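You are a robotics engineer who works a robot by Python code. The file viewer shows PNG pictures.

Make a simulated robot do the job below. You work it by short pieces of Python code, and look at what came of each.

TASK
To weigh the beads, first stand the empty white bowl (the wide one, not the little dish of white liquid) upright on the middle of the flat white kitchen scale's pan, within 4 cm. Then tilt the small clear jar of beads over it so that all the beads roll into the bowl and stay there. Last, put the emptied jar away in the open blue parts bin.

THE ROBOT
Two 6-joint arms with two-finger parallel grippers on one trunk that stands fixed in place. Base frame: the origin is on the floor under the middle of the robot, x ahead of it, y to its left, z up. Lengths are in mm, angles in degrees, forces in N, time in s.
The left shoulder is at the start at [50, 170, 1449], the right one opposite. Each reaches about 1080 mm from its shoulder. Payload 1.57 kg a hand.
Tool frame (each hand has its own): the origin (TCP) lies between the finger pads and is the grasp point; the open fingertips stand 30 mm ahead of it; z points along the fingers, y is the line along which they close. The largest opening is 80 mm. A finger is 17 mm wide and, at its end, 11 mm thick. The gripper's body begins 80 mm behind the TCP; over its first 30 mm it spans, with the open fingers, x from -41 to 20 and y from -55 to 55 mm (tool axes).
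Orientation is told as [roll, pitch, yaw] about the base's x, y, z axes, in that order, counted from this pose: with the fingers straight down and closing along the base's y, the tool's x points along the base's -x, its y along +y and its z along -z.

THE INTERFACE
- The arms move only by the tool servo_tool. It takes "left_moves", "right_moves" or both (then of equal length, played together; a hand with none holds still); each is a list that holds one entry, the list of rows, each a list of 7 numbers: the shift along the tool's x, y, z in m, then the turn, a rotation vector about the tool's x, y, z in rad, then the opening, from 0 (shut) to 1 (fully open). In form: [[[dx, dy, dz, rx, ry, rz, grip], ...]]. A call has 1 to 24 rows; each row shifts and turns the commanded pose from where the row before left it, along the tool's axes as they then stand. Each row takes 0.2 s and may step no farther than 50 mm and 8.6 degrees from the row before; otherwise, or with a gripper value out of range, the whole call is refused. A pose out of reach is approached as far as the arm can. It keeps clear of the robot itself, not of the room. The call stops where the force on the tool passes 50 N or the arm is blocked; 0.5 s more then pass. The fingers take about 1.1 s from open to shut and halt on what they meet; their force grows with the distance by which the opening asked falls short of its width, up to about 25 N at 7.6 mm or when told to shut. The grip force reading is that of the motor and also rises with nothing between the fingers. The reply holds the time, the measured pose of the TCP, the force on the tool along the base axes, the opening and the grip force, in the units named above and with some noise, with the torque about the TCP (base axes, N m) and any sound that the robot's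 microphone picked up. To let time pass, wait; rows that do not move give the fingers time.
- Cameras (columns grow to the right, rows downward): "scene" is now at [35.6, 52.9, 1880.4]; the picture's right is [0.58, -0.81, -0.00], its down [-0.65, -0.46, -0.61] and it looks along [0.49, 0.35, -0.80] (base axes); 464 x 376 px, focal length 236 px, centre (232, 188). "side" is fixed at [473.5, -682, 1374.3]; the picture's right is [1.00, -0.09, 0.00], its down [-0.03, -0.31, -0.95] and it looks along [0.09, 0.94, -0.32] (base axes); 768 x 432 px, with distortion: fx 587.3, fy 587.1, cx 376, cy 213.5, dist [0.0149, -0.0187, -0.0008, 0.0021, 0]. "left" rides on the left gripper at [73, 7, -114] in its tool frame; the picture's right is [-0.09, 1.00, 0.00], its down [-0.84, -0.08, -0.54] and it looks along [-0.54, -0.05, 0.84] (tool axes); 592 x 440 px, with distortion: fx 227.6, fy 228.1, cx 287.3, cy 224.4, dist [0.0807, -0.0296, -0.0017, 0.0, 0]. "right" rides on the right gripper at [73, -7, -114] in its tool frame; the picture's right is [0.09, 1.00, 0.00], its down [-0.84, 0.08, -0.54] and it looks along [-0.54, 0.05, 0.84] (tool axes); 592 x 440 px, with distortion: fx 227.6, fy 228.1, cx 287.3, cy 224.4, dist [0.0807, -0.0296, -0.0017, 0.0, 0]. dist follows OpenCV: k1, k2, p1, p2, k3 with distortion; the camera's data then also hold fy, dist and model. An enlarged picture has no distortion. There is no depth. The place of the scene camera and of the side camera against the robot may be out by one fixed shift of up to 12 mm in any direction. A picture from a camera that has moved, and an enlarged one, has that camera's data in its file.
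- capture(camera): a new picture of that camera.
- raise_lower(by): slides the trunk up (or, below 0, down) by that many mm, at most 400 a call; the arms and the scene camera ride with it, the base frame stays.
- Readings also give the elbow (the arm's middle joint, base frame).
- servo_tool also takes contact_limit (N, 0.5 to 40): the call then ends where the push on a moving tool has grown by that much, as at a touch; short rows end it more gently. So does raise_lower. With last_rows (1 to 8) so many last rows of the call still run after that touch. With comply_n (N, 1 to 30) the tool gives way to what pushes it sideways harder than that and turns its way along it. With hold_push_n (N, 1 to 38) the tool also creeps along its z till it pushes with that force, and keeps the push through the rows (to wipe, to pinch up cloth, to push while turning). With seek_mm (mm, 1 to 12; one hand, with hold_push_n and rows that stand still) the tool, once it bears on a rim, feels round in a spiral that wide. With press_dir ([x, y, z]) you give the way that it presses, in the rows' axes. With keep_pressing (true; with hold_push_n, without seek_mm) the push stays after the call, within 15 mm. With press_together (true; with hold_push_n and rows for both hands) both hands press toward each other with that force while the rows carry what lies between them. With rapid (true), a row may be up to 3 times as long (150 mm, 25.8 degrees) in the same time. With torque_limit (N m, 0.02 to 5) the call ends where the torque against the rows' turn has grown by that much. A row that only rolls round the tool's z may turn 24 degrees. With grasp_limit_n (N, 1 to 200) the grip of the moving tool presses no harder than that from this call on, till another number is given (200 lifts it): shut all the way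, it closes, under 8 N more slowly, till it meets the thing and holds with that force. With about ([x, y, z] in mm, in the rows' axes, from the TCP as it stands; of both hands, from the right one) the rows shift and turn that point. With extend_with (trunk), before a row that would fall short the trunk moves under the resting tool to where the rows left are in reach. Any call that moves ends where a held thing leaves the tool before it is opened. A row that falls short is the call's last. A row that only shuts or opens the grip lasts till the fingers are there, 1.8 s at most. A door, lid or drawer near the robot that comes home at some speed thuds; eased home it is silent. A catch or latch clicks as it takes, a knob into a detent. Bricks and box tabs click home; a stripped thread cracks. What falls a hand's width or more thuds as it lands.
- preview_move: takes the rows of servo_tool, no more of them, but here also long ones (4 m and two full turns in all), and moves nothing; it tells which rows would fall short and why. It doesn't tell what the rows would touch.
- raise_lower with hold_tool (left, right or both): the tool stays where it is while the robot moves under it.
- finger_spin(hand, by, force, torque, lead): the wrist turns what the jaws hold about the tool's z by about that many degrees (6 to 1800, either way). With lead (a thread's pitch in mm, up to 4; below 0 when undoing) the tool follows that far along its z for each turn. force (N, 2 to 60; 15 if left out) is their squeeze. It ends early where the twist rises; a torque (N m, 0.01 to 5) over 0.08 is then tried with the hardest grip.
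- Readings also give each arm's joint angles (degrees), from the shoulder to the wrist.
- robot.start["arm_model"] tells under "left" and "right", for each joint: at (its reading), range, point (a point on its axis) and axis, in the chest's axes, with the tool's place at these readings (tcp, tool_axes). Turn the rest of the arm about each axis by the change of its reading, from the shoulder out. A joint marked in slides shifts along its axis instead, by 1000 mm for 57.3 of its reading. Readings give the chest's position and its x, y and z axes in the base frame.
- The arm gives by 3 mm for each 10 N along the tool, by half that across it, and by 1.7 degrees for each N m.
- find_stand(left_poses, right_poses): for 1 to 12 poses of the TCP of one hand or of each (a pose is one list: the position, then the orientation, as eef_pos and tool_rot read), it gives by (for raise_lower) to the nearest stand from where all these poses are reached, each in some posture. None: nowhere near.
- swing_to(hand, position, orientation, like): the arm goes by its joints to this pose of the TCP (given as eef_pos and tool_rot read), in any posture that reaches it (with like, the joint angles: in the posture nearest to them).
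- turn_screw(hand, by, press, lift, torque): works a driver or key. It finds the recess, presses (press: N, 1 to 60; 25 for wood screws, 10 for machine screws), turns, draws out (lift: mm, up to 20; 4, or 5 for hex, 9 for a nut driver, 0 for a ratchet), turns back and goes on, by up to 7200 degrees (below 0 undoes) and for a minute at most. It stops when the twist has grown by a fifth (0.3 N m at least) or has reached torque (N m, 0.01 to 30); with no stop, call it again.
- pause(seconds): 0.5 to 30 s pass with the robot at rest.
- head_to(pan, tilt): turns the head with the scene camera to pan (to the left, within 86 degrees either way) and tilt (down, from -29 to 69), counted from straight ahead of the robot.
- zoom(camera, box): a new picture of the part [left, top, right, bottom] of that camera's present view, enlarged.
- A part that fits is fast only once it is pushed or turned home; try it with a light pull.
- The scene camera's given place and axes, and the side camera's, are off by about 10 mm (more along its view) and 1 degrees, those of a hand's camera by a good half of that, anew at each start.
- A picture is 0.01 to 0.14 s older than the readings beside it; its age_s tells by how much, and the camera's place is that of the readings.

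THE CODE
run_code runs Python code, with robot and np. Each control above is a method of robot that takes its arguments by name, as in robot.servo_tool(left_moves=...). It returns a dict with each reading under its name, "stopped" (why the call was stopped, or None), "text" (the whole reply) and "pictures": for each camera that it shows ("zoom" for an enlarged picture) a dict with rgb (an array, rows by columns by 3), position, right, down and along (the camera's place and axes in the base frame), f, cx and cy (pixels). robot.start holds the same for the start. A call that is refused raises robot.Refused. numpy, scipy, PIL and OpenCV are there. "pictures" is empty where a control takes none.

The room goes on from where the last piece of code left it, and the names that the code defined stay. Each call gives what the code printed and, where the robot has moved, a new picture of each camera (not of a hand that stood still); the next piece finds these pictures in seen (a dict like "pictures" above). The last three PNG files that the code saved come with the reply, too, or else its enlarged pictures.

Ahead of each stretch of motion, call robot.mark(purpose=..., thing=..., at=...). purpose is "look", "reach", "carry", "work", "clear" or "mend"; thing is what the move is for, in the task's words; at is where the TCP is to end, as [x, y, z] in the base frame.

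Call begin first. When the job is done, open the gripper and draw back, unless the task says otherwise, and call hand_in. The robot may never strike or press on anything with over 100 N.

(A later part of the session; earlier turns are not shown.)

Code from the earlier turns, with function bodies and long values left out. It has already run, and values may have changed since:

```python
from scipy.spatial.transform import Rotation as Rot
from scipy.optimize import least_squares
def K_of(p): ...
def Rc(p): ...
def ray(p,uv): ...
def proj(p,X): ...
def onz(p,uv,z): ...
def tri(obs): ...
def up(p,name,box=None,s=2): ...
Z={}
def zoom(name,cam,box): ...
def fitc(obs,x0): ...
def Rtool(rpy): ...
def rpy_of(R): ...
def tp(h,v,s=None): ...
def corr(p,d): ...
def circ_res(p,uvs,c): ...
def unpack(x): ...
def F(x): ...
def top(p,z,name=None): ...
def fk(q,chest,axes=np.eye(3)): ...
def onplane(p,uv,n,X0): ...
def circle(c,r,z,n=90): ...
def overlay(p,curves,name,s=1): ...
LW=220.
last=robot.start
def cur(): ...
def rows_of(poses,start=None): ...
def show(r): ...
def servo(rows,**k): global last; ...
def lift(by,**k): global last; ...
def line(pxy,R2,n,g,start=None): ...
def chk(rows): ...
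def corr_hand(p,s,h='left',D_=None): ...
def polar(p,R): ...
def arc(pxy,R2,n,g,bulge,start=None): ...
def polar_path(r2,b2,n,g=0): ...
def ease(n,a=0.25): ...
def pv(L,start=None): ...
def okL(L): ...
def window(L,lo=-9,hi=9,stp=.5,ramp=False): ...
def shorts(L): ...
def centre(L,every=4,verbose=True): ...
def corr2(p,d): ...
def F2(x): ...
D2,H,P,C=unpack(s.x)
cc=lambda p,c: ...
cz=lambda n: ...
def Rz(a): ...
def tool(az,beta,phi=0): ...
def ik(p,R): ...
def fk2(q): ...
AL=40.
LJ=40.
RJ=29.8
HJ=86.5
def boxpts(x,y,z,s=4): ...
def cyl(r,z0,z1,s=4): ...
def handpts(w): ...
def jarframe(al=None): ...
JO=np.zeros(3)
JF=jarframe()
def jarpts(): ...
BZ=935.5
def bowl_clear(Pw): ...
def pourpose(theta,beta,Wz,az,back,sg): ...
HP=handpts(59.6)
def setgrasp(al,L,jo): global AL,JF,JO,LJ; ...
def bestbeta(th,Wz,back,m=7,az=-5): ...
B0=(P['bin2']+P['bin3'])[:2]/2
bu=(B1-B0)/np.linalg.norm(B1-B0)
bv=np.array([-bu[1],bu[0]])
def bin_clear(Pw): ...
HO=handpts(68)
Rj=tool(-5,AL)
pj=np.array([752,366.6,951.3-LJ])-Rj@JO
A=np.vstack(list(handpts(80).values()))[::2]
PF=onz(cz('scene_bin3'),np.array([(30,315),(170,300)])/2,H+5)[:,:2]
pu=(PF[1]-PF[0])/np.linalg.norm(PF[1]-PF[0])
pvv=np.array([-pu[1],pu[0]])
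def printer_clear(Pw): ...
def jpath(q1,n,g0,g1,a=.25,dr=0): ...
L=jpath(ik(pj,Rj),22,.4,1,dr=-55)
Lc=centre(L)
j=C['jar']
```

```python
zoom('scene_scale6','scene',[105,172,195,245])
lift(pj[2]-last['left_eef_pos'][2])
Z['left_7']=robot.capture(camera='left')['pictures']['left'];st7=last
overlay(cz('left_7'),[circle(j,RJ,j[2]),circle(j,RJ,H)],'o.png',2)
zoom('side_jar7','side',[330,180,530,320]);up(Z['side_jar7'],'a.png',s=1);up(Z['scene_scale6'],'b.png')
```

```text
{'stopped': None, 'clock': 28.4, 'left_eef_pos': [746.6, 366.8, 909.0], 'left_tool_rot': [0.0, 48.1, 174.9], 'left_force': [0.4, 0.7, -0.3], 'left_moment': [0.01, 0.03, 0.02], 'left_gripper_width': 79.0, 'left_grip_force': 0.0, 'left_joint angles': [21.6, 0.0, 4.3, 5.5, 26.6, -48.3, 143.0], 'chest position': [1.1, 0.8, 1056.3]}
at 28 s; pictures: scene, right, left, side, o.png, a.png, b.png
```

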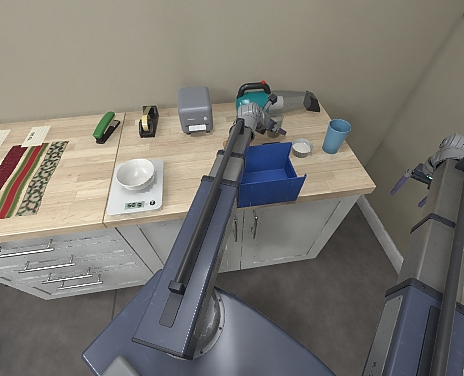

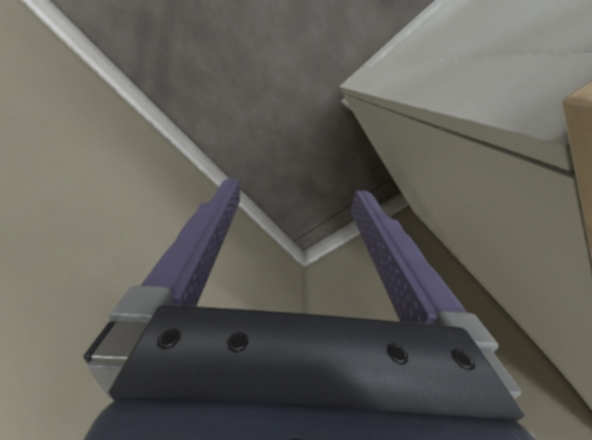

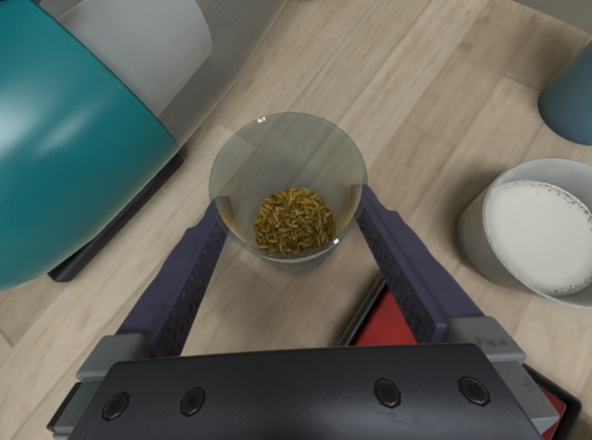

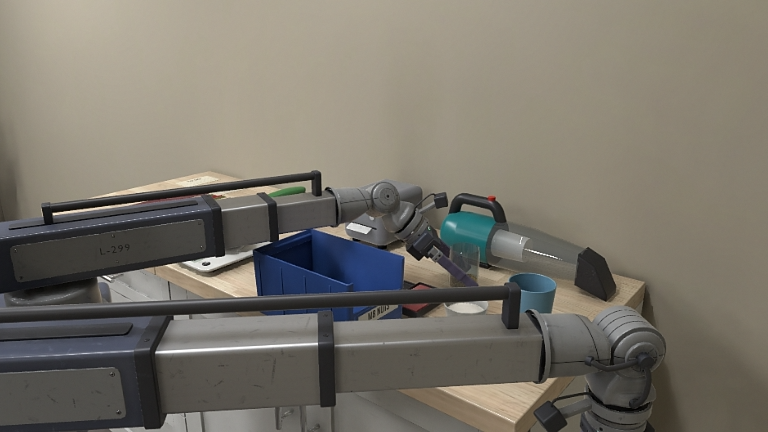

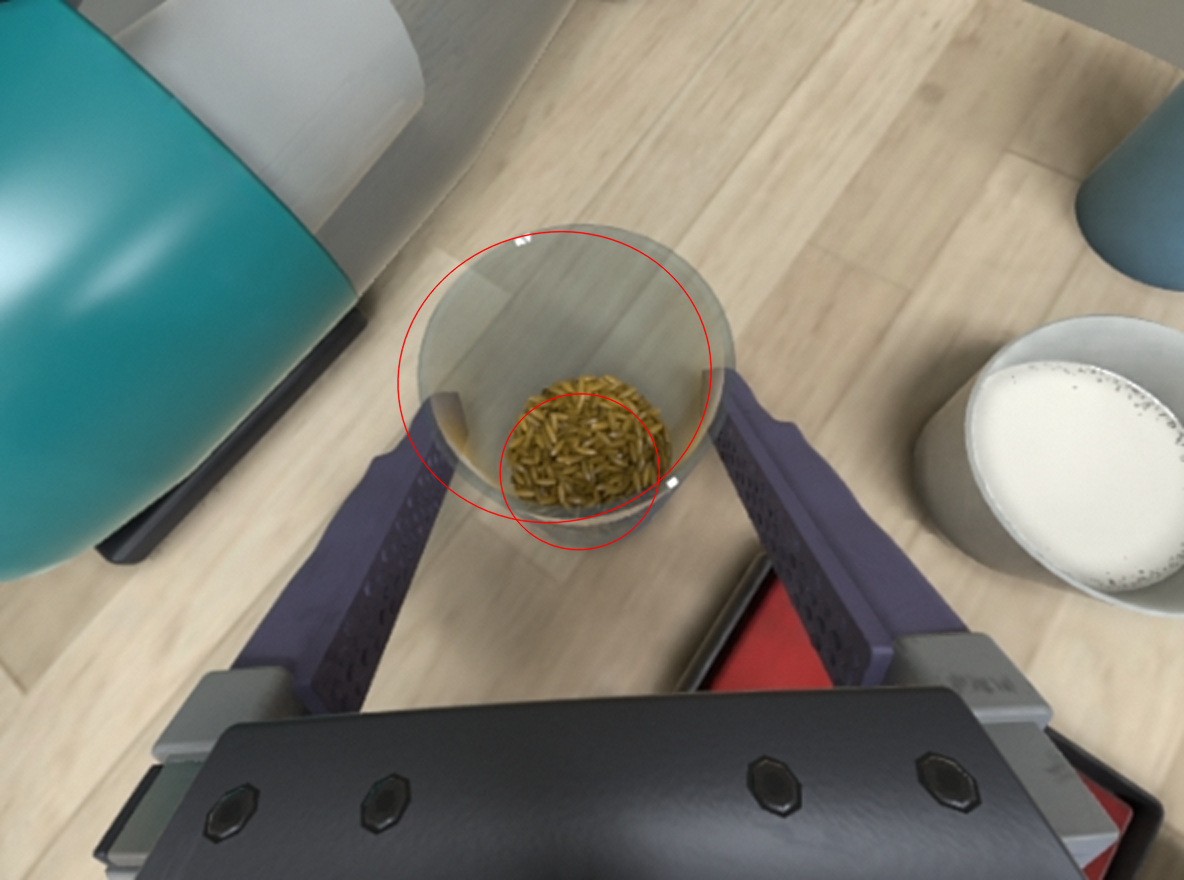

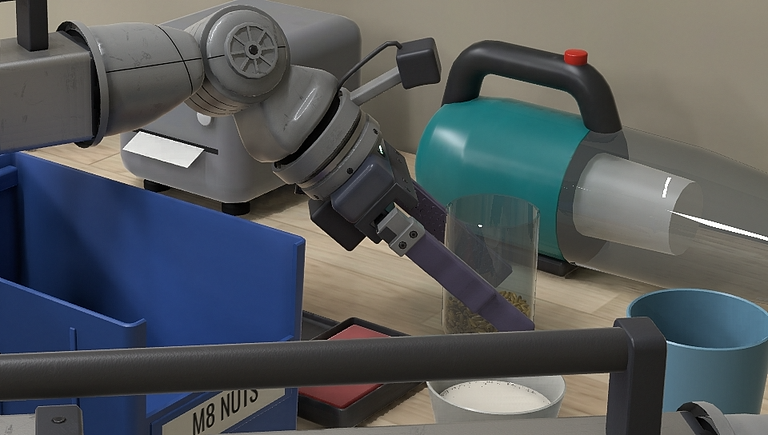

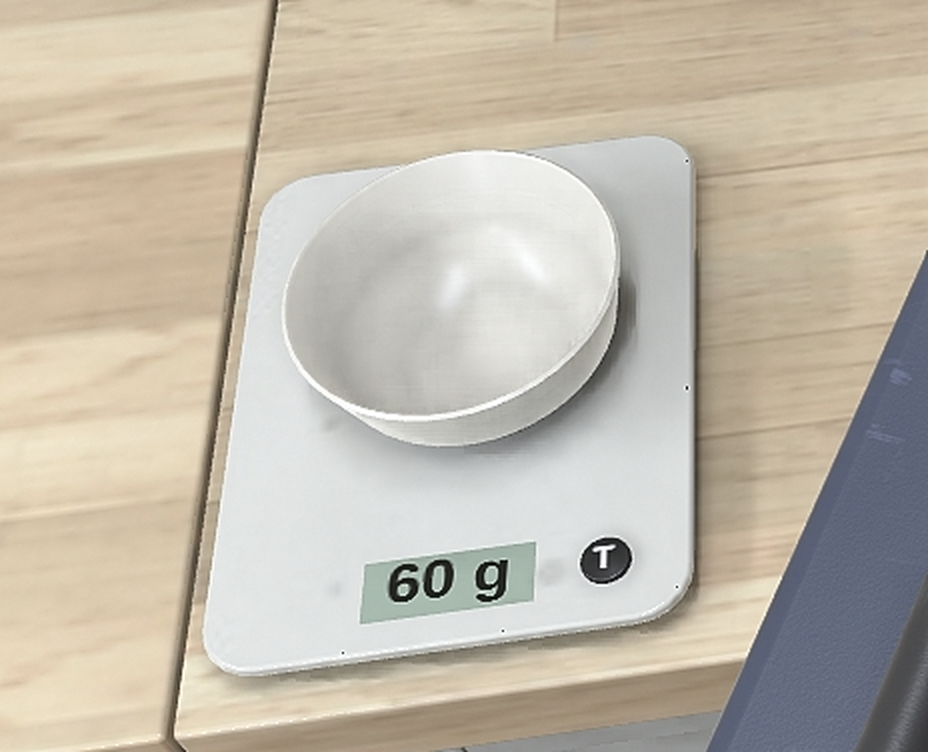

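```python
servo([[0,0.003,0,0,0,0,0.9],[0,0,0,0,0,0,0]])
stg=last
Z['left_8']=robot.capture(camera='left')['pictures']['left']
if 54<last['left_gripper_width']<63:
    robot.mark(purpose='carry',thing='small clear jar of beads',at=[300,640,985])
    lift(100)
zoom('left_jar9','left',[180,90,400,290]);zoom('side_jar9','side',[380,150,540,280])
```

```text
{'stopped': None, 'clock': 30.1, 'left_eef_pos': [744.9, 362.2, 908.5], 'left_tool_rot': [0.0, 48.1, 174.9], 'left_force': [1.0, 0.4, 1.0], 'left_moment': [0.04, -0.05, 0.0], 'left_gripper_width': 58.4, 'left_grip_force': 24.1, 'left_joint angles': [21.2, 0.0, 4.3, 5.5, 26.3, -48.2, 143.4], 'chest position': [1.1, 0.8, 1056.2]}
  > left joints allow a turn about the tool's z of: [310.0, -20.0]
{'stopped': None, 'clock': 31.9, 'left_eef_pos': [747.1, 362.3, 1007.6], 'left_tool_rot': [0.1, 48.1, 174.9], 'left_force': [-0.2, 0.2, -0.5], 'left_moment': [0.01, 0.0, -0.06], 'left_gripper_width': 58.4, 'left_grip_force': 24.0, 'left_joint angles': [21.3, 0.0, 4.3, 5.5, 26.4, -48.2, 143.4], 'chest position': [1.4, 0.3, 1155.0]}
at 32 s; pictures: scene, right, left, side, 846_zoom.png, 847_zoom.png
```

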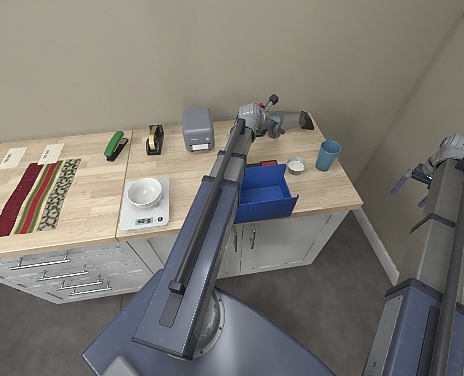

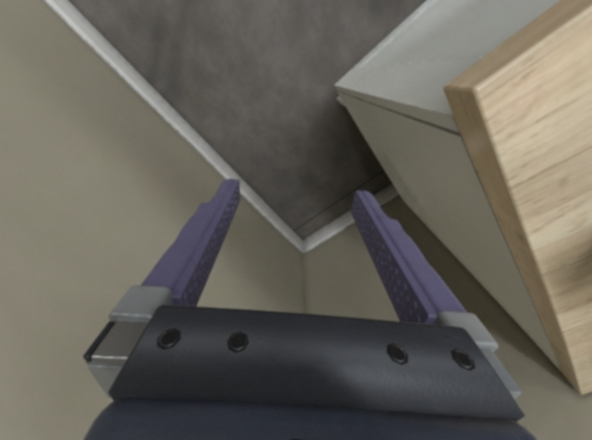

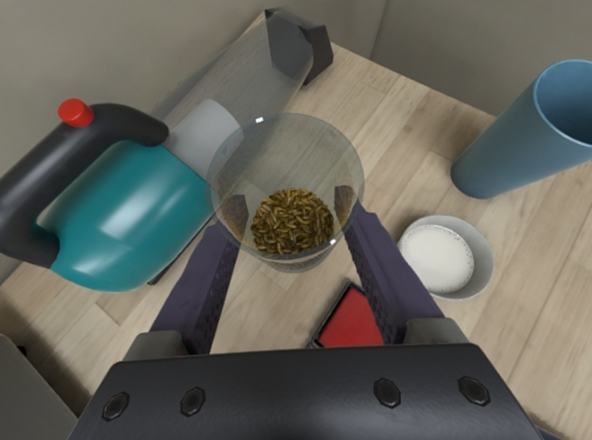

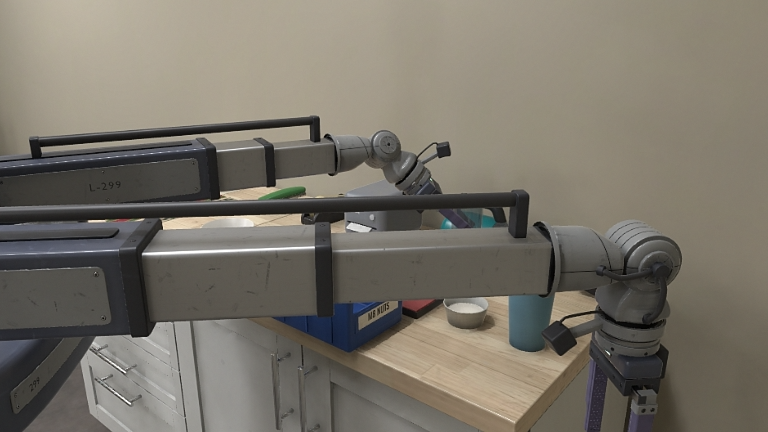

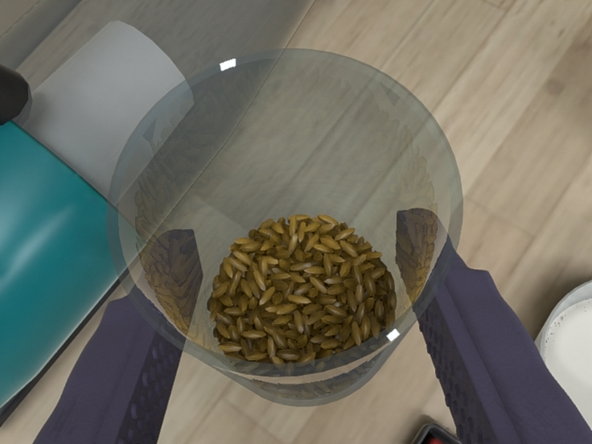

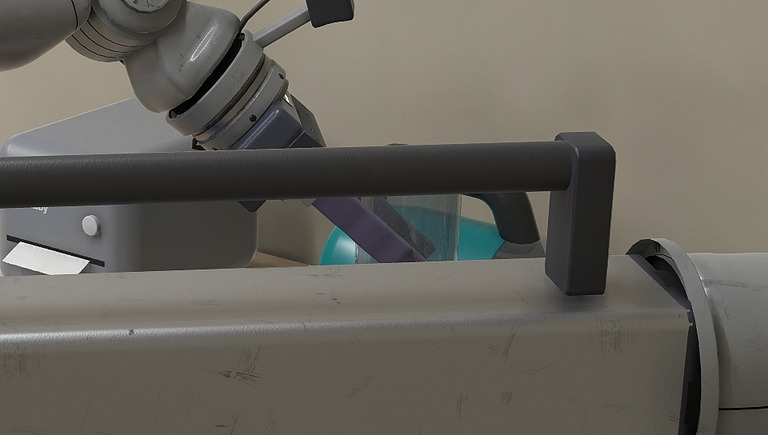

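```python
st9=last;pz=cz('left_jar9')
s_=least_squares(lambda c:circ_res(pz,[(107,218),(464,200),(285,48),(292,377),(150,103),(420,99)],np.r_[c,RJ]),[752,363,1050]);print(s_.x,s_.fun)
sb=least_squares(lambda c:circ_res(pz,[(305,406),(240,381),(370,377)],np.r_[c,s_.x[2]-HJ,RJ]),[752,363]);print('base',sb.x,sb.fun)
Rt=Rtool(st9['left_tool_rot']);mouth=Rt.T@(s_.x-np.array(st9['left_eef_pos']));print('mouth',mouth,'model',JO+LJ*JF[:,2])
pz=cz('scene_scale6')
print('bowl',least_squares(lambda c:circ_res(pz,np.array([(282,315),(621,255),(490,149),(415,421)])/2,np.r_[c[:2],935,c[2]]),[253,594,60]).x)
print('scale',onz(pz,np.array([(264,183),(697,130),(694,612),(197,680)])/2,884.5).mean(0))
setgrasp(42,46,mouth*[1,0,1]-46*JF[:,2]);print(JO)
WP=1037
for th in(40,45,50,60,70,80,90,100,110,120,125,130,135):
    print(th,[(bk,tuple(float(v) for v in (bestbeta(th,WP,bk,8) or (0,0)))) for bk in(15,22,30,45)])
```

```text
[ 752.58  360.62 1053.76] [-1.9   0.04 -1.3   0.52  2.86 -0.12]
base [753.53 360.8 ] [ 0.16 -0.12 -0.11]
mouth [ 38.1    1.24 -26.65] model [ 34.18   0.   -25.78]
bowl [253.66 593.47  59.84]
scale [240.09 591.68 884.5 ]
[3.92 0.   4.13]
40 [(15, (14.0, 67.0)), (22, (15.0, 63.0)), (30, (15.0, 63.0)), (45, (15.0, 63.0))]
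45 [(15, (14.5, 60.0)), (22, (14.5, 60.0)), (30, (14.5, 60.0)), (45, (15.5, 56.0))]
50 [(15, (13.5, 58.0)), (22, (14.0, 57.0)), (30, (13.5, 58.0)), (45, (15.5, 51.0))]
60 [(15, (13.5, 48.0)), (22, (12.5, 52.0)), (30, (13.5, 48.0)), (45, (16.5, 37.0))]
70 [(15, (12.5, 42.0)), (22, (13.0, 40.0)), (30, (14.0, 36.0)), (45, (15.5, 30.0))]
80 [(15, (13.0, 30.0)), (22, (13.0, 30.0)), (30, (13.0, 30.0)), (45, (16.5, 16.0))]
90 [(15, (13.0, 20.0)), (22, (12.5, 22.0)), (30, (13.0, 20.0)), (45, (16.0, 9.0))]
100 [(15, (13.0, 12.0)), (22, (12.5, 14.0)), (30, (14.0, 8.0)), (45, (13.5, 10.0))]
110 [(15, (14.0, 1.0)), (22, (14.0, 1.0)), (30, (14.0, 1.0)), (45, (7.0, 28.0))]
120 [(15, (12.5, 1.0)), (22, (12.5, 1.0)), (30, (12.5, 1.0)), (45, (1.5, 44.0))]
125 [(15, (12.0, 0.0)), (22, (12.0, 0.0)), (30, (12.0, 0.0)), (45, (-0.5, 50.0))]
130 [(15, (8.0, 14.0)), (22, (8.0, 14.0)), (30, (8.0, 14.0)), (45, (-2.5, 56.0))]
135 [(15, (3.0, 32.0)), (22, (3.0, 32.0)), (30, (3.0, 32.0)), (45, (-4.5, 62.0))]
at 32 s; pictures: none, as the robot has not moved
```

```python
BC=np.array([253.6,594.0])
TH=[45,60,70,80,90,100,110,120,125,130];BE=[14.5,14,13.3,12.7,12.5,12.5,12.3,11,9.8,7.5];BK=[45,40,32,25,20,18,16,13,12,10]
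def pp(th,Wz): return pourpose(th,np.interp(th,TH,BE),Wz,-5,np.interp(th,TH,BK),1)
p0,Rc0=cur();Wz0=polar(p0,Rc0)[2];p1,R1,ph1,_,_=pp(45,Wz0);print(p1,ph1,ik(p1,R1))
L=[];rv=Rot.from_matrix(Rc0.T@R1).as_rotvec()
for s in ease(22,.3):
    u=np.clip((s-.3)/.7,0,1);u=u*u*(2-u)
    R=Rc0@Rot.from_rotvec(rv*u).as_matrix();xy=p0[:2]+(p1-p0)[:2]*s
    L.append((np.r_[xy,Wz0+LW*R[2,2]],R,0))
AJ=np.vstack(list(HP.values()))[::2]
for p,R,g in L[::2]+L[-1:]: Pw=p+AJ@R.T;print(p,'zmin %.0f bowl %.0f bin %.0f printer %.0f tilt %.0f'%(Pw[:,2].min(),bowl_clear(Pw),bin_clear(Pw).min(),printer_clear(Pw),np.degrees(np.arccos((R@JF[:,2])[2]))),ik(p,R)[:5])
Lc=centre(L);okk=chk(rows_of(Lc))
```

```text
[ 325.69  659.1  1099.27] 41.413905041048835 [  82.89  511.8    75.49  -87.96   49.11 1154.35]
[ 745.03  363.76 1007.6 ] zmin 967 bowl 355 bin 101 printer 163 tilt 0 [ 21.43 571.06  26.54 -48.21 143.22]
[ 728.47  375.42 1007.6 ] zmin 967 bowl 338 bin 98 printer 150 tilt 0 [ 23.16 560.17  27.9  -49.01 141.17]
[ 695.36  398.74 1007.6 ] zmin 967 bowl 305 bin 93 printer 125 tilt 0 [ 26.82 539.99  30.59 -50.79 136.99]
[ 645.68  433.73 1007.6 ] zmin 967 bowl 260 bin 85 printer 91 tilt 0 [ 32.8  514.25  34.48 -54.02 130.62]
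[ 591.04  472.22 1009.04] zmin 968 bowl 213 bin 76 printer 59 tilt 1 [ 40.07 491.66  38.77 -57.9  122.61]
[ 536.4   510.7  1018.56] zmin 976 bowl 168 bin 90 printer 50 tilt 6 [ 48.29 471.14  45.08 -60.95 109.23]
[ 481.75  549.19 1035.7 ] zmin 990 bowl 134 bin 114 printer 64 tilt 15 [ 57.52 458.98  53.5  -65.05  91.95]
[ 427.11  587.67 1058.06] zmin 1010 bowl 110 bin 153 printer 82 tilt 26 [ 67.17 462.1   62.54 -71.65  74.13]
[ 377.44  622.66 1079.58] zmin 1031 bowl 117 bin 200 printer 119 tilt 36 [ 75.45 480.25  69.77 -79.44  60.11]
[ 344.32  645.98 1092.74] zmin 1045 bowl 120 bin 236 printer 151 tilt 42 [ 80.37 499.29  73.67 -84.94  52.61]
[ 327.76  657.65 1098.58] zmin 1051 bowl 124 bin 254 printer 168 tilt 45 [ 82.62 510.36  75.3  -87.63  49.48]
[ 325.69  659.1  1099.27] zmin 1051 bowl 124 bin 256 printer 171 tilt 45 [ 82.89 511.8   75.49 -87.96  49.11]
knots [1, 4, 8, 12, 16, 20, 22] [-0.25 -0.12 -0.25 -0.75 -3.25 -1.88 -2.  ] width [6.25 6.5  6.5  6.75 7.25 7.5  7.5 ]
max step 35.17885032850324 6.033626608713705
every row is in reach
at 32 s; pictures: scene, side
```

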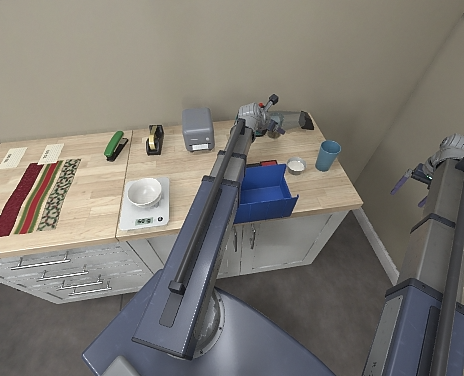

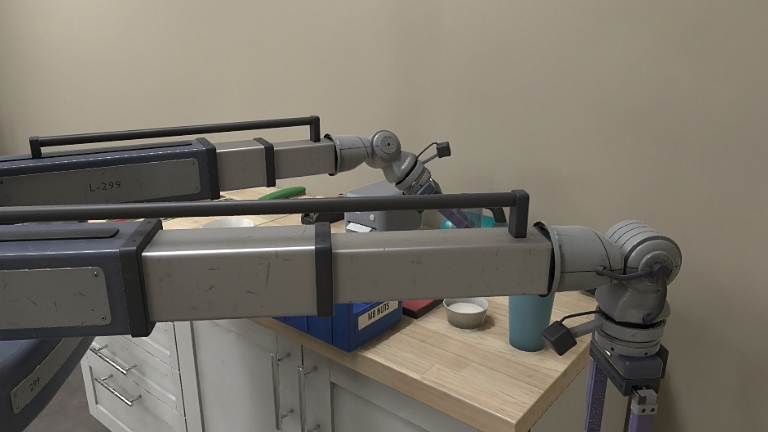

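```python
pt1=pp(45,WP)[0]
robot.mark(purpose='carry',thing='small clear jar of beads',at=pt1.tolist())
servo(rows_of(Lc))
Z['left_a']=robot.capture(camera='left')['pictures']['left']
if np.linalg.norm(np.array(last['left_eef_pos'][:2])-pt1[:2])<6:
    lift(WP-last['chest position'][2])
Z['left_b']=robot.capture(camera='left')['pictures']['left']
overlay(cz('left_b'),[circle(BC,60,BZ)],'o.png',2)
zoom('side_p','side',[130,170,330,290]);up(Z['side_p'],'a.png',s=1)
```

```text
{'stopped': None, 'clock': 37.0, 'left_eef_pos': [323.7, 661.4, 1100.0], 'left_tool_rot': [-68.4, 46.7, 101.2], 'left_force': [0.9, 0.2, -1.0], 'left_moment': [0.01, -0.01, -0.02], 'left_gripper_width': 58.4, 'left_grip_force': 24.2, 'left_joint angles': [83.1, 0.0, 2.7, 3.7, 75.4, -87.9, 49.2], 'chest position': [0.6, 0.6, 1155.7]}
  > left joints allow a turn about the tool's z of: [220.0, -120.0]
{'stopped': None, 'clock': 38.7, 'left_eef_pos': [324.5, 660.6, 980.5], 'left_tool_rot': [-68.4, 46.7, 101.2], 'left_force': [0.8, -0.3, -0.9], 'left_moment': [0.04, 0.0, 0.0], 'left_gripper_width': 58.4, 'left_grip_force': 24.7, 'left_joint angles': [83.0, 0.0, 2.7, 3.7, 75.4, -87.8, 49.2], 'chest position': [-0.4, 0.5, 1036.0]}
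at 39 s; pictures: scene, right, left, side, o.png, a.png
```

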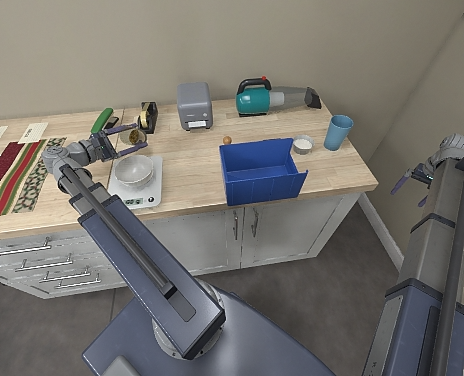

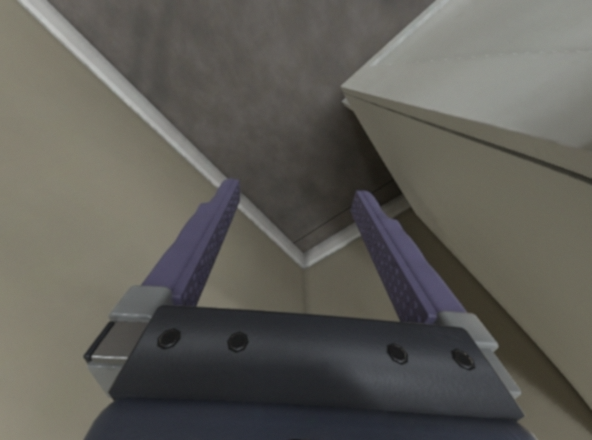

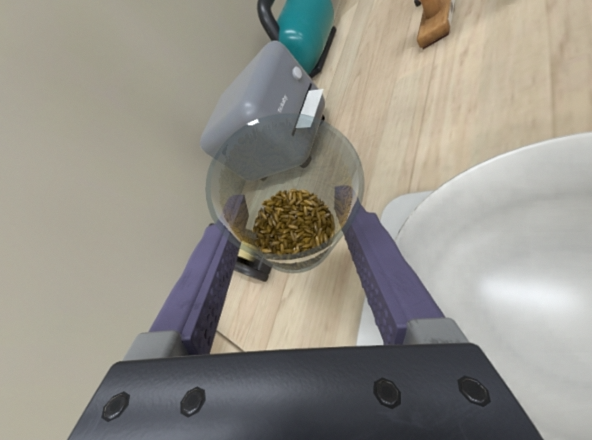

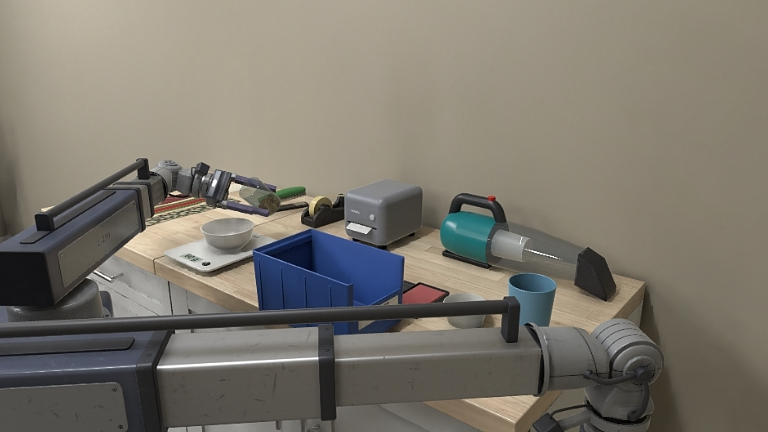

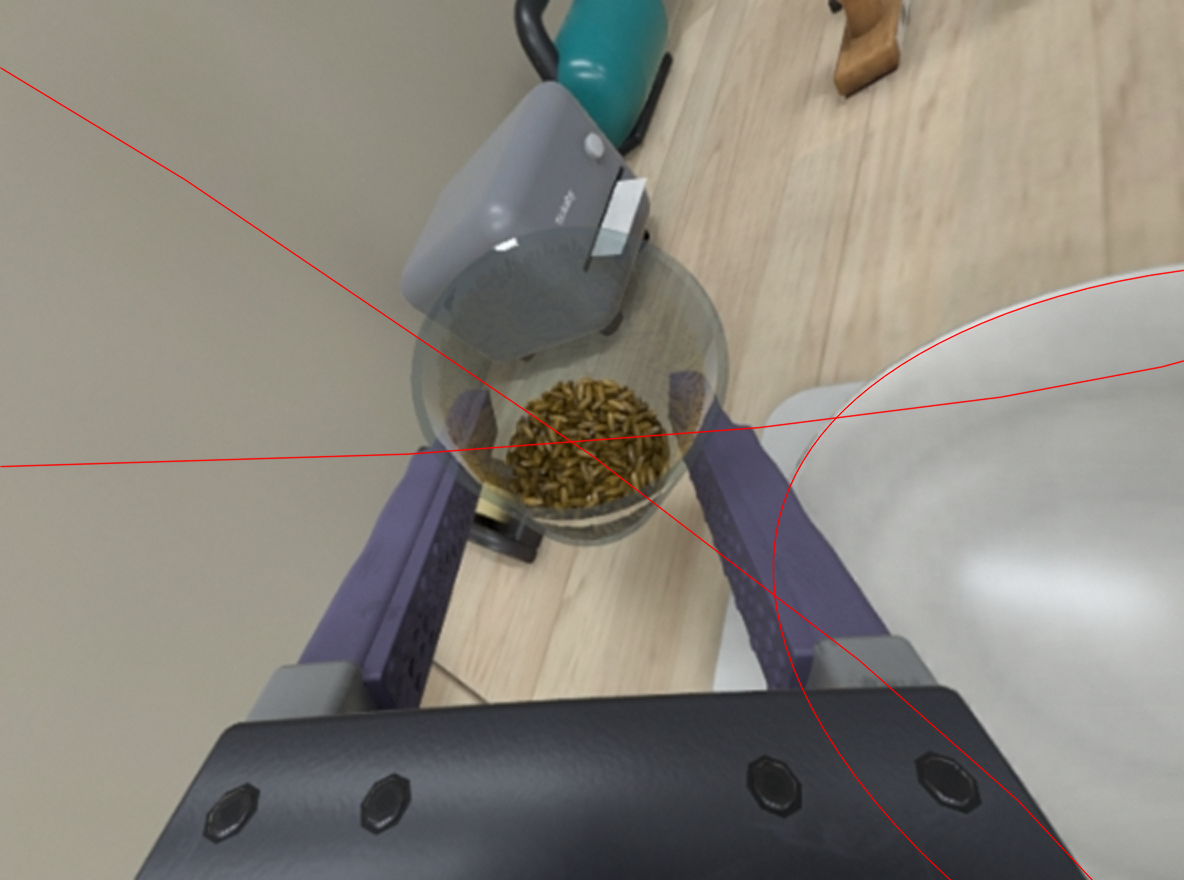

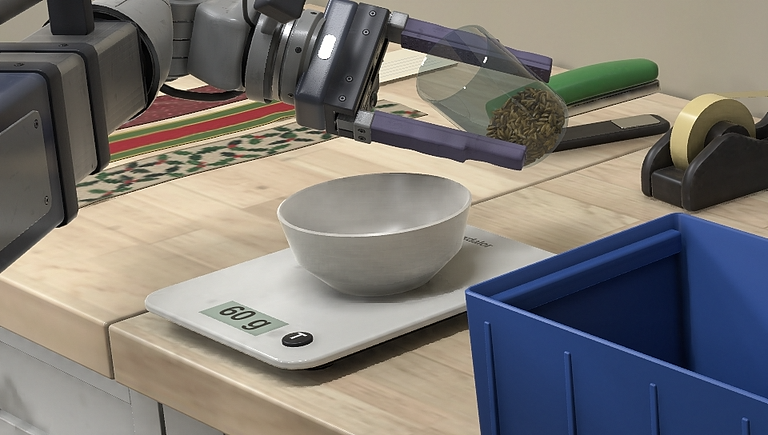

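```python
def pourpath(ths):
    p0,Rc0=cur();Wz0=polar(p0,Rc0)[2];return [pp(t,Wz0)[:2]+(0,) for t in ths]
v=np.r_[1.5,3,4,4,4,4,3.5,3,2.5,2,np.full(14,1.3)];ths=45+np.cumsum(v)/v.sum()*50;print(ths)
L=pourpath(ths)
print([round(float(bowl_clear(p+AJ@R.T))) for p,R,g in L])
Lc=centre(L)
if chk(rows_of(Lc)):
    robot.mark(purpose='work',thing='small clear jar of beads',at=L[-1][0].tolist())
    servo(rows_of(Lc))
    zoom('side_p','side',[150,170,300,280]);zoom('scene_p','scene',[90,125,190,215])
```

```text
[46.51 49.53 53.55 57.58 61.6  65.62 69.14 72.16 74.68 76.69 78.   79.31 80.61 81.92 83.23 84.54 85.85 87.15 88.46 89.77 91.08 92.38 93.69 95.  ]
[10, 10, 10, 11, 12, 11, 10, 10, 9, 9, 9, 9, 9, 9, 9, 9, 9, 9, 9, 9, 9, 9, 8, 8]
knots [1, 4, 8, 12, 16, 20, 24] [-0.38  0.    0.12  0.   -1.12  0.12 -0.38] width [7.5  7.5  7.5  7.5  7.5  7.75 7.75]
max step 3.6940472504861916 5.536102218069191
every row is in reach
{'stopped': None, 'clock': 43.9, 'left_eef_pos': [297.6, 637.1, 987.5], 'left_tool_rot': [-76.8, -18.5, 80.4], 'left_force': [0.5, -0.2, -0.7], 'left_moment': [-0.02, 0.0, -0.03], 'left_gripper_width': 58.6, 'left_grip_force': 24.7, 'left_joint angles': [86.1, 0.0, 2.0, 3.0, 77.5, -91.3, -19.3], 'chest position': [-0.6, 0.3, 1036.3]}
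  > left joints allow a turn about the tool's z of: [150.0, -190.0]
at 44 s; pictures: scene, left, side, 1013_zoom.png, 1014_zoom.png
```

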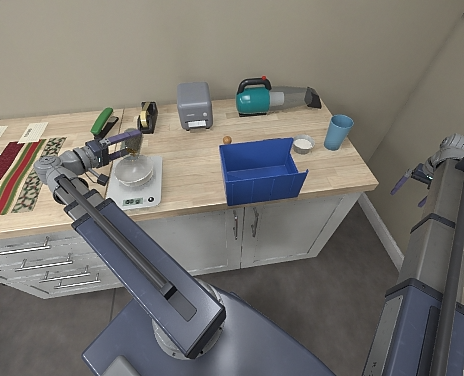

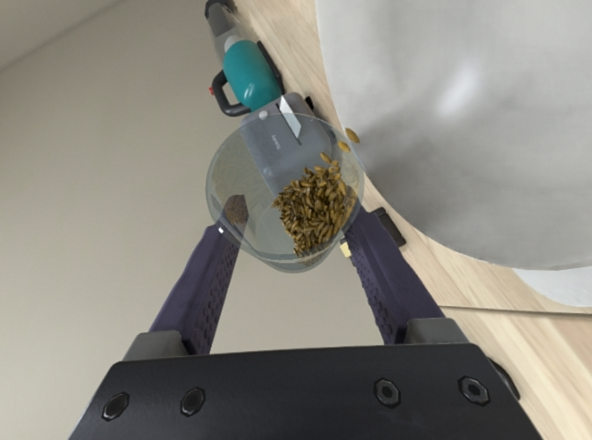

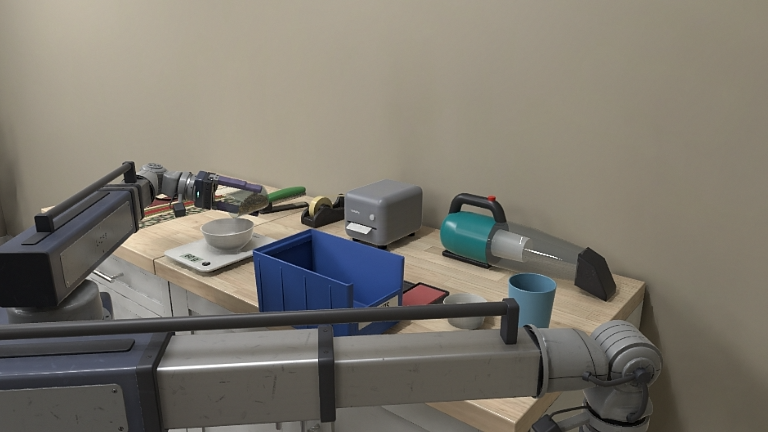

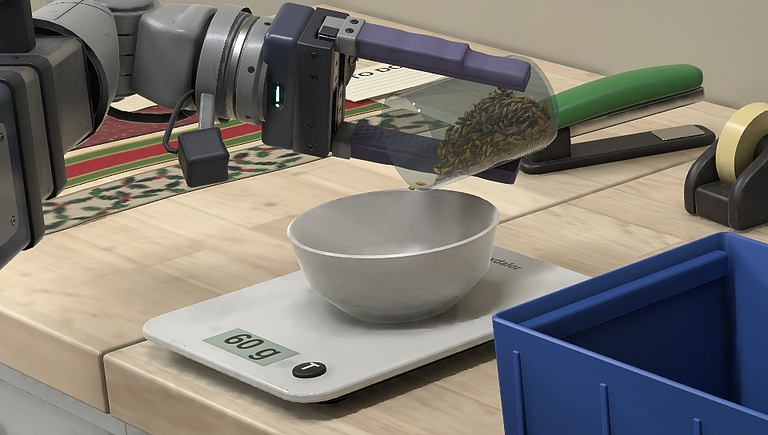

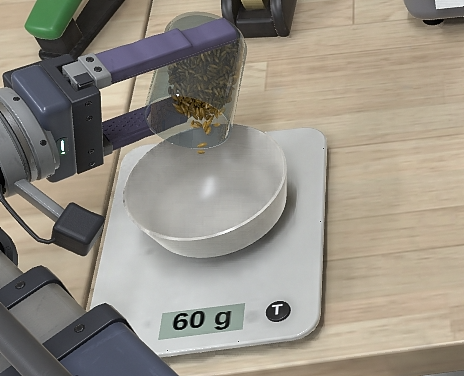

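```python
ths=95+23*ease(24,.1)
L=pourpath(ths)
print([round(float(bowl_clear(p+AJ@R.T))) for p,R,g in L],[round(float(pp(t,1036)[3])) for t in ths[::4]])
Lc=centre(L)
if chk(rows_of(Lc)):
    robot.mark(purpose='work',thing='small clear jar of beads',at=L[-1][0].tolist())
    servo(rows_of(Lc))
    zoom('side_p','side',[150,170,300,280]);zoom('scene_p','scene',[90,125,190,215])
```

```text
[8, 8, 8, 8, 8, 8, 9, 9, 9, 10, 10, 11, 11, 12, 13, 14, 15, 16, 17, 19, 20, 21, 22, 23] [17, 14, 11, 8, 6, 6]
knots [1, 4, 8, 12, 16, 20, 24] [-0.12  0.5   0.38  0.5  -0.38  0.5  -0.12] width [7.5 7.5 7.5 7.5 7.5 7.5 7.5]
max step 1.665317788177941 1.9193805189030102
every row is in reach
{'stopped': None, 'clock': 49.7, 'left_eef_pos': [286.9, 612.1, 993.5], 'left_tool_rot': [-70.6, -53.6, 69.2], 'left_force': [0.5, 0.7, -0.7], 'left_moment': [0.01, 0.0, 0.0], 'left_gripper_width': 58.1, 'left_grip_force': 23.9, 'left_joint angles': [87.2, 0.0, 1.3, 2.2, 78.6, -92.1, -55.6], 'chest position': [-0.6, 0.3, 1036.3]}
  > left joints allow a turn about the tool's z of: [110.0, -220.0]
at 50 s; pictures: scene, left, side, 1095_zoom.png, 1096_zoom.png
```

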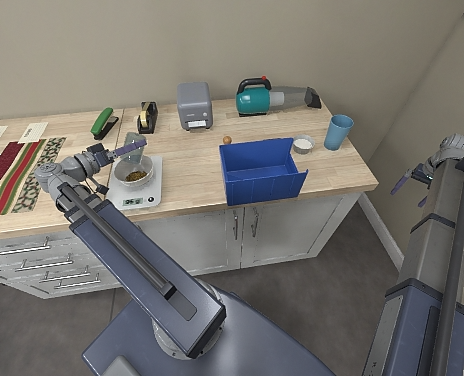

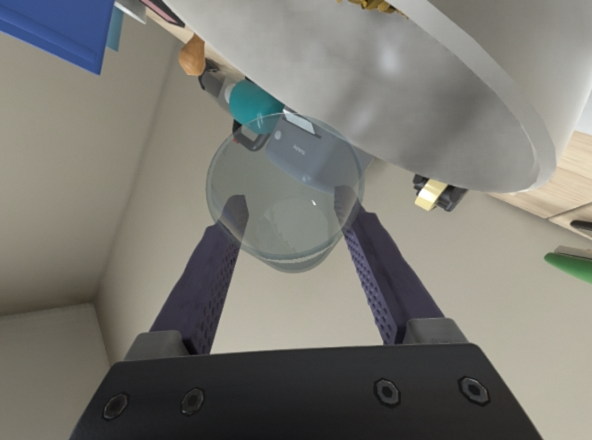

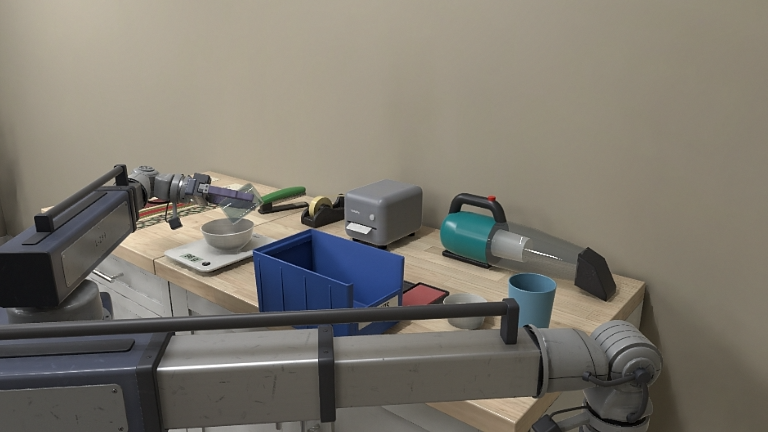

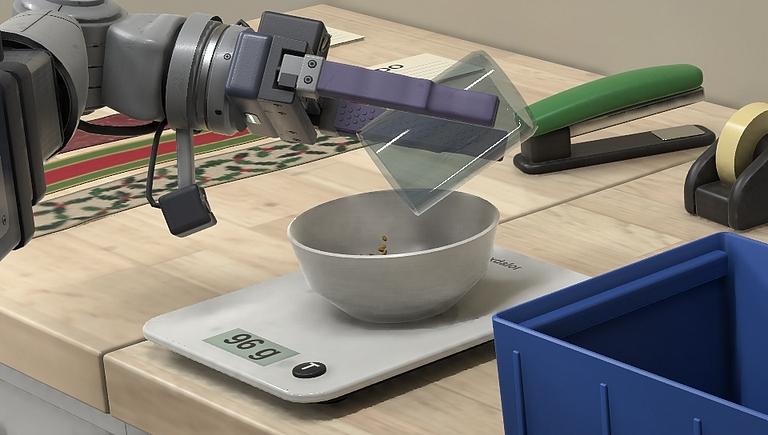

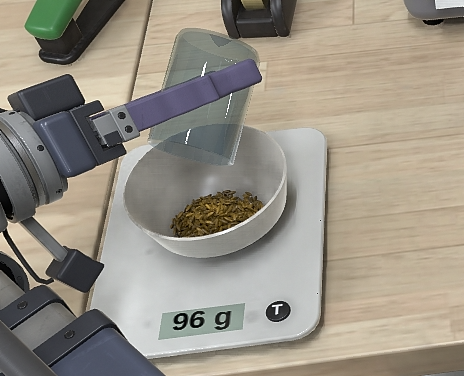

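```python
zoom('left_e','left',[180,90,400,290]);zoom('scene_e','scene',[100,125,177,190]);zoom('scene_e2','scene',[60,120,220,250])
AO=np.vstack(list(HO.values())+[HP['jar']])[::2]
res={}
for db in(0,2,4):
    best=None
    for u in range(165,190,3):
        for v in range(-12,10,3):
            for az in range(-58,-44,2):
                R=tool(az,AL+db);p=np.r_[B0+u*bu+v*bv,869+HJ-LJ]-R@JO
                if polar(p,R)[0]<410: continue
                c=bin_clear(p+AO@R.T)
                if best is None or c.min()>best[0].min(): best=(c,u,v,az,ik(p,R),p,R)
    res[db]=best;print(db,best[:6])
```

```text
0 (array([6.8 , 6.93, 8.38, 7.99]), 183, -9, -56, array([  25.99,  418.18,   47.72,  -84.05,   95.38, 1056.56]), array([517.52, 217.5 , 909.35]))
2 (array([10.22,  9.39,  9.03, 11.07]), 180, -6, -54, array([  25.68,  415.09,   45.53,  -82.59,   97.21, 1062.37]), array([517.32, 221.63, 909.55]))
4 (array([ 9.75, 17.18,  9.37, 11.  ]), 171, -6, -54, array([  26.11,  413.02,   43.57,  -83.15,   97.15, 1068.  ]), array([510.9 , 227.93, 909.74]))
at 50 s; pictures: 1098_zoom.png, 1099_zoom.png, 1100_zoom.png
```

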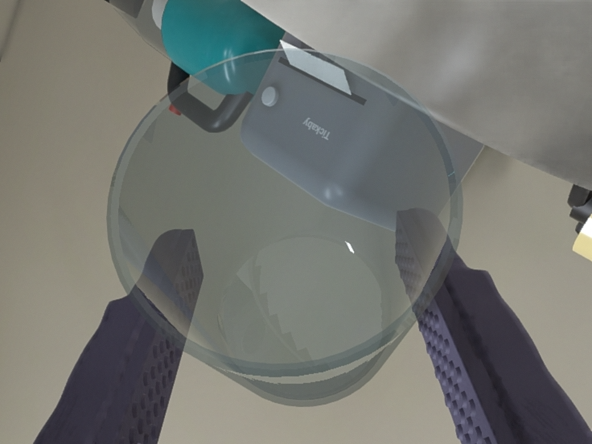

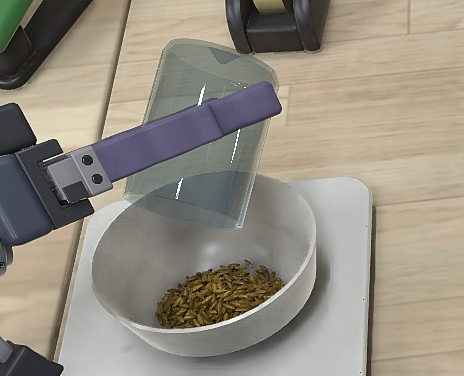

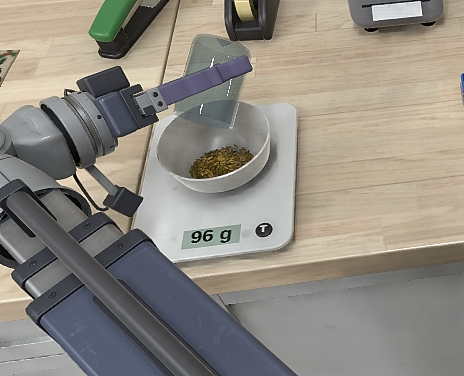

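```python
Rbin=tool(-54,AL+3);pbin=np.r_[B0+175*bu-6*bv,869+HJ-LJ]-Rbin@JO;print(pbin,ik(pbin,Rbin),bin_clear(pbin+AO@Rbin.T))
robot.mark(purpose='carry',thing='emptied jar',at=pbin.tolist())
lift(173)
L=jpath(ik(pbin,Rbin),24,0,0,a=.18)
print([round(float(bin_clear(p+AJ@R.T).min())) for p,R,g in L])
Lc=centre(L);rows=rows_of(Lc);okk=chk(rows)
if okk and np.degrees(np.linalg.norm(np.array(rows)[:,3:6],axis=1).max())<8.55:
    servo(rows)
    Z['left_c']=robot.capture(camera='left')['pictures']['left']
    def seg(a,b_): return np.linspace(a,b_,30)
    overlay(cz('left_c'),[seg(P['bin1'],P['bin2']),seg(P['bin3'],P['bin4']),circle(pbin+Rbin@JO,RJ,869)],'o.png',2)
```

```text
[513.75 225.13 909.65] [  25.96  413.88   44.56  -82.92   97.13 1065.21] [ 9.63 13.78  9.2  11.03]
{'stopped': None, 'clock': 53.0, 'left_eef_pos': [287.1, 612.6, 1165.4], 'left_tool_rot': [-70.6, -53.5, 69.2], 'left_force': [-0.3, 0.0, -0.3], 'left_moment': [-0.04, -0.01, 0.03], 'left_gripper_width': 58.1, 'left_grip_force': 23.7, 'left_joint angles': [87.2, 0.0, 1.3, 2.2, 78.6, -92.1, -55.6], 'chest position': [1.2, 1.4, 1209.9]}
[278, 269, 256, 237, 214, 192, 171, 146, 123, 101, 82, 69, 60, 53, 47, 41, 38, 39, 39, 37, 37, 41, 38, 37]
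knots [1, 4, 8, 12, 16, 20, 24] [-0.25  0.12  0.62  0.5  -0.88  0.5   0.25] width [7.75 7.5  7.25 7.   7.   6.5  6.25]
max step 26.60108296851872 7.605153192593514
every row is in reach
{'stopped': None, 'clock': 58.8, 'left_eef_pos': [512.6, 224.7, 1053.5], 'left_tool_rot': [0.1, 45.0, 126.0], 'left_force': [-0.5, -0.4, -0.2], 'left_moment': [-0.04, 0.02, -0.05], 'left_gripper_width': 58.1, 'left_grip_force': 23.9, 'left_joint angles': [26.0, 0.0, 0.1, 0.6, 44.5, -83.1, 97.1], 'chest position': [1.7, 0.9, 1210.0]}
  > left joints allow a turn about the tool's z of: [270.0, -70.0]
at 59 s; pictures: scene, right, left, side, o.png
```

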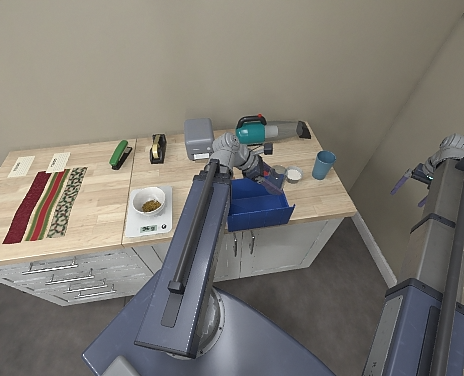

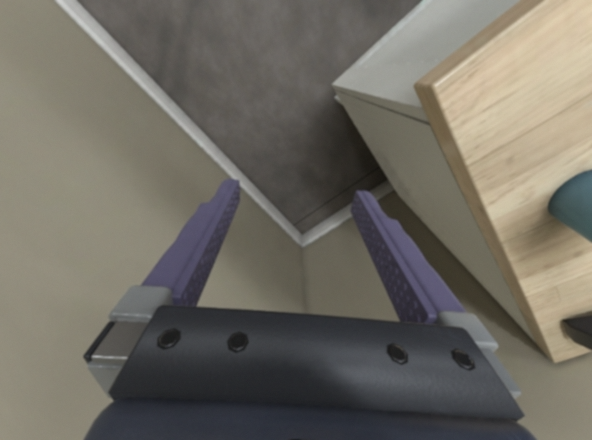

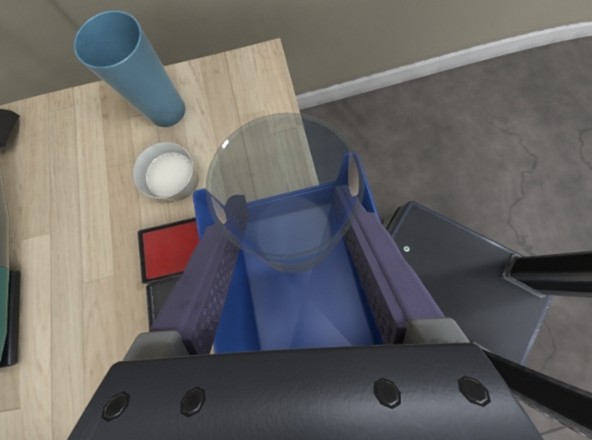

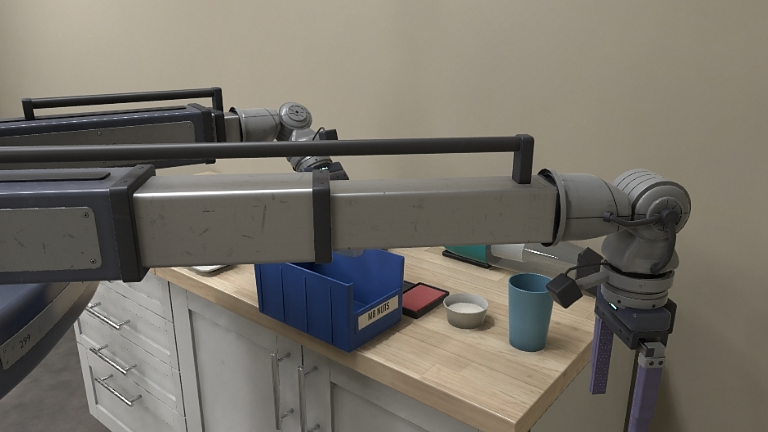

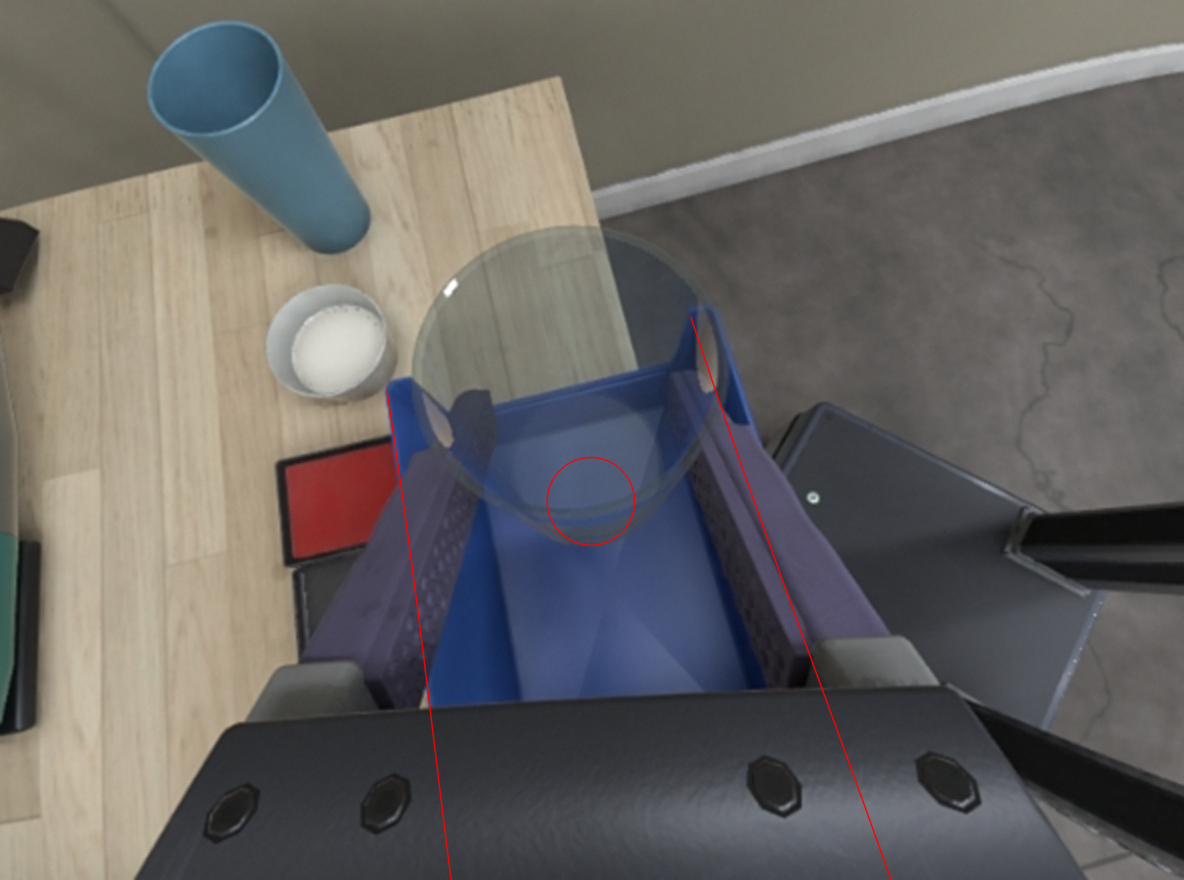

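```python
zoom('scene_f','scene',[95,165,215,262])
lift(928-last['left_eef_pos'][2])
if not last['stopped'] and np.linalg.norm(last['left_force'])<3:
    lift(-24,contact_limit=2.5)
zoom('side_f','side',[230,160,430,310])
```

```text
{'stopped': None, 'clock': 60.9, 'left_eef_pos': [510.7, 223.1, 929.2], 'left_tool_rot': [0.2, 44.8, 126.0], 'left_force': [-1.0, 0.2, -0.1], 'left_moment': [0.01, -0.04, 0.02], 'left_gripper_width': 58.1, 'left_grip_force': 23.7, 'left_joint angles': [26.0, 0.0, 0.1, 0.6, 44.4, -83.1, 97.1], 'chest position': [0.6, 0.2, 1085.2]}
{'stopped': 'the force on the tool changed by as much as was asked; the commanded pose is now the measured one', 'clock': 62.6, 'left_eef_pos': [512.7, 225.1, 913.8], 'left_tool_rot': [0.2, 45.0, 126.0], 'left_force': [0.7, -0.1, -0.5], 'left_moment': [-0.02, 0.03, 0.01], 'left_gripper_width': 58.2, 'left_grip_force': 24.1, 'left_joint angles': [25.9, 0.0, 0.1, 0.6, 44.5, -83.0, 97.2], 'chest position': [0.6, -0.2, 1069.3]}
  > stopped: the force on the tool changed by as much as was asked; the commanded pose is now the measured one
at 63 s; pictures: scene, right, left, side, 1183_zoom.png, 1186_zoom.png
```

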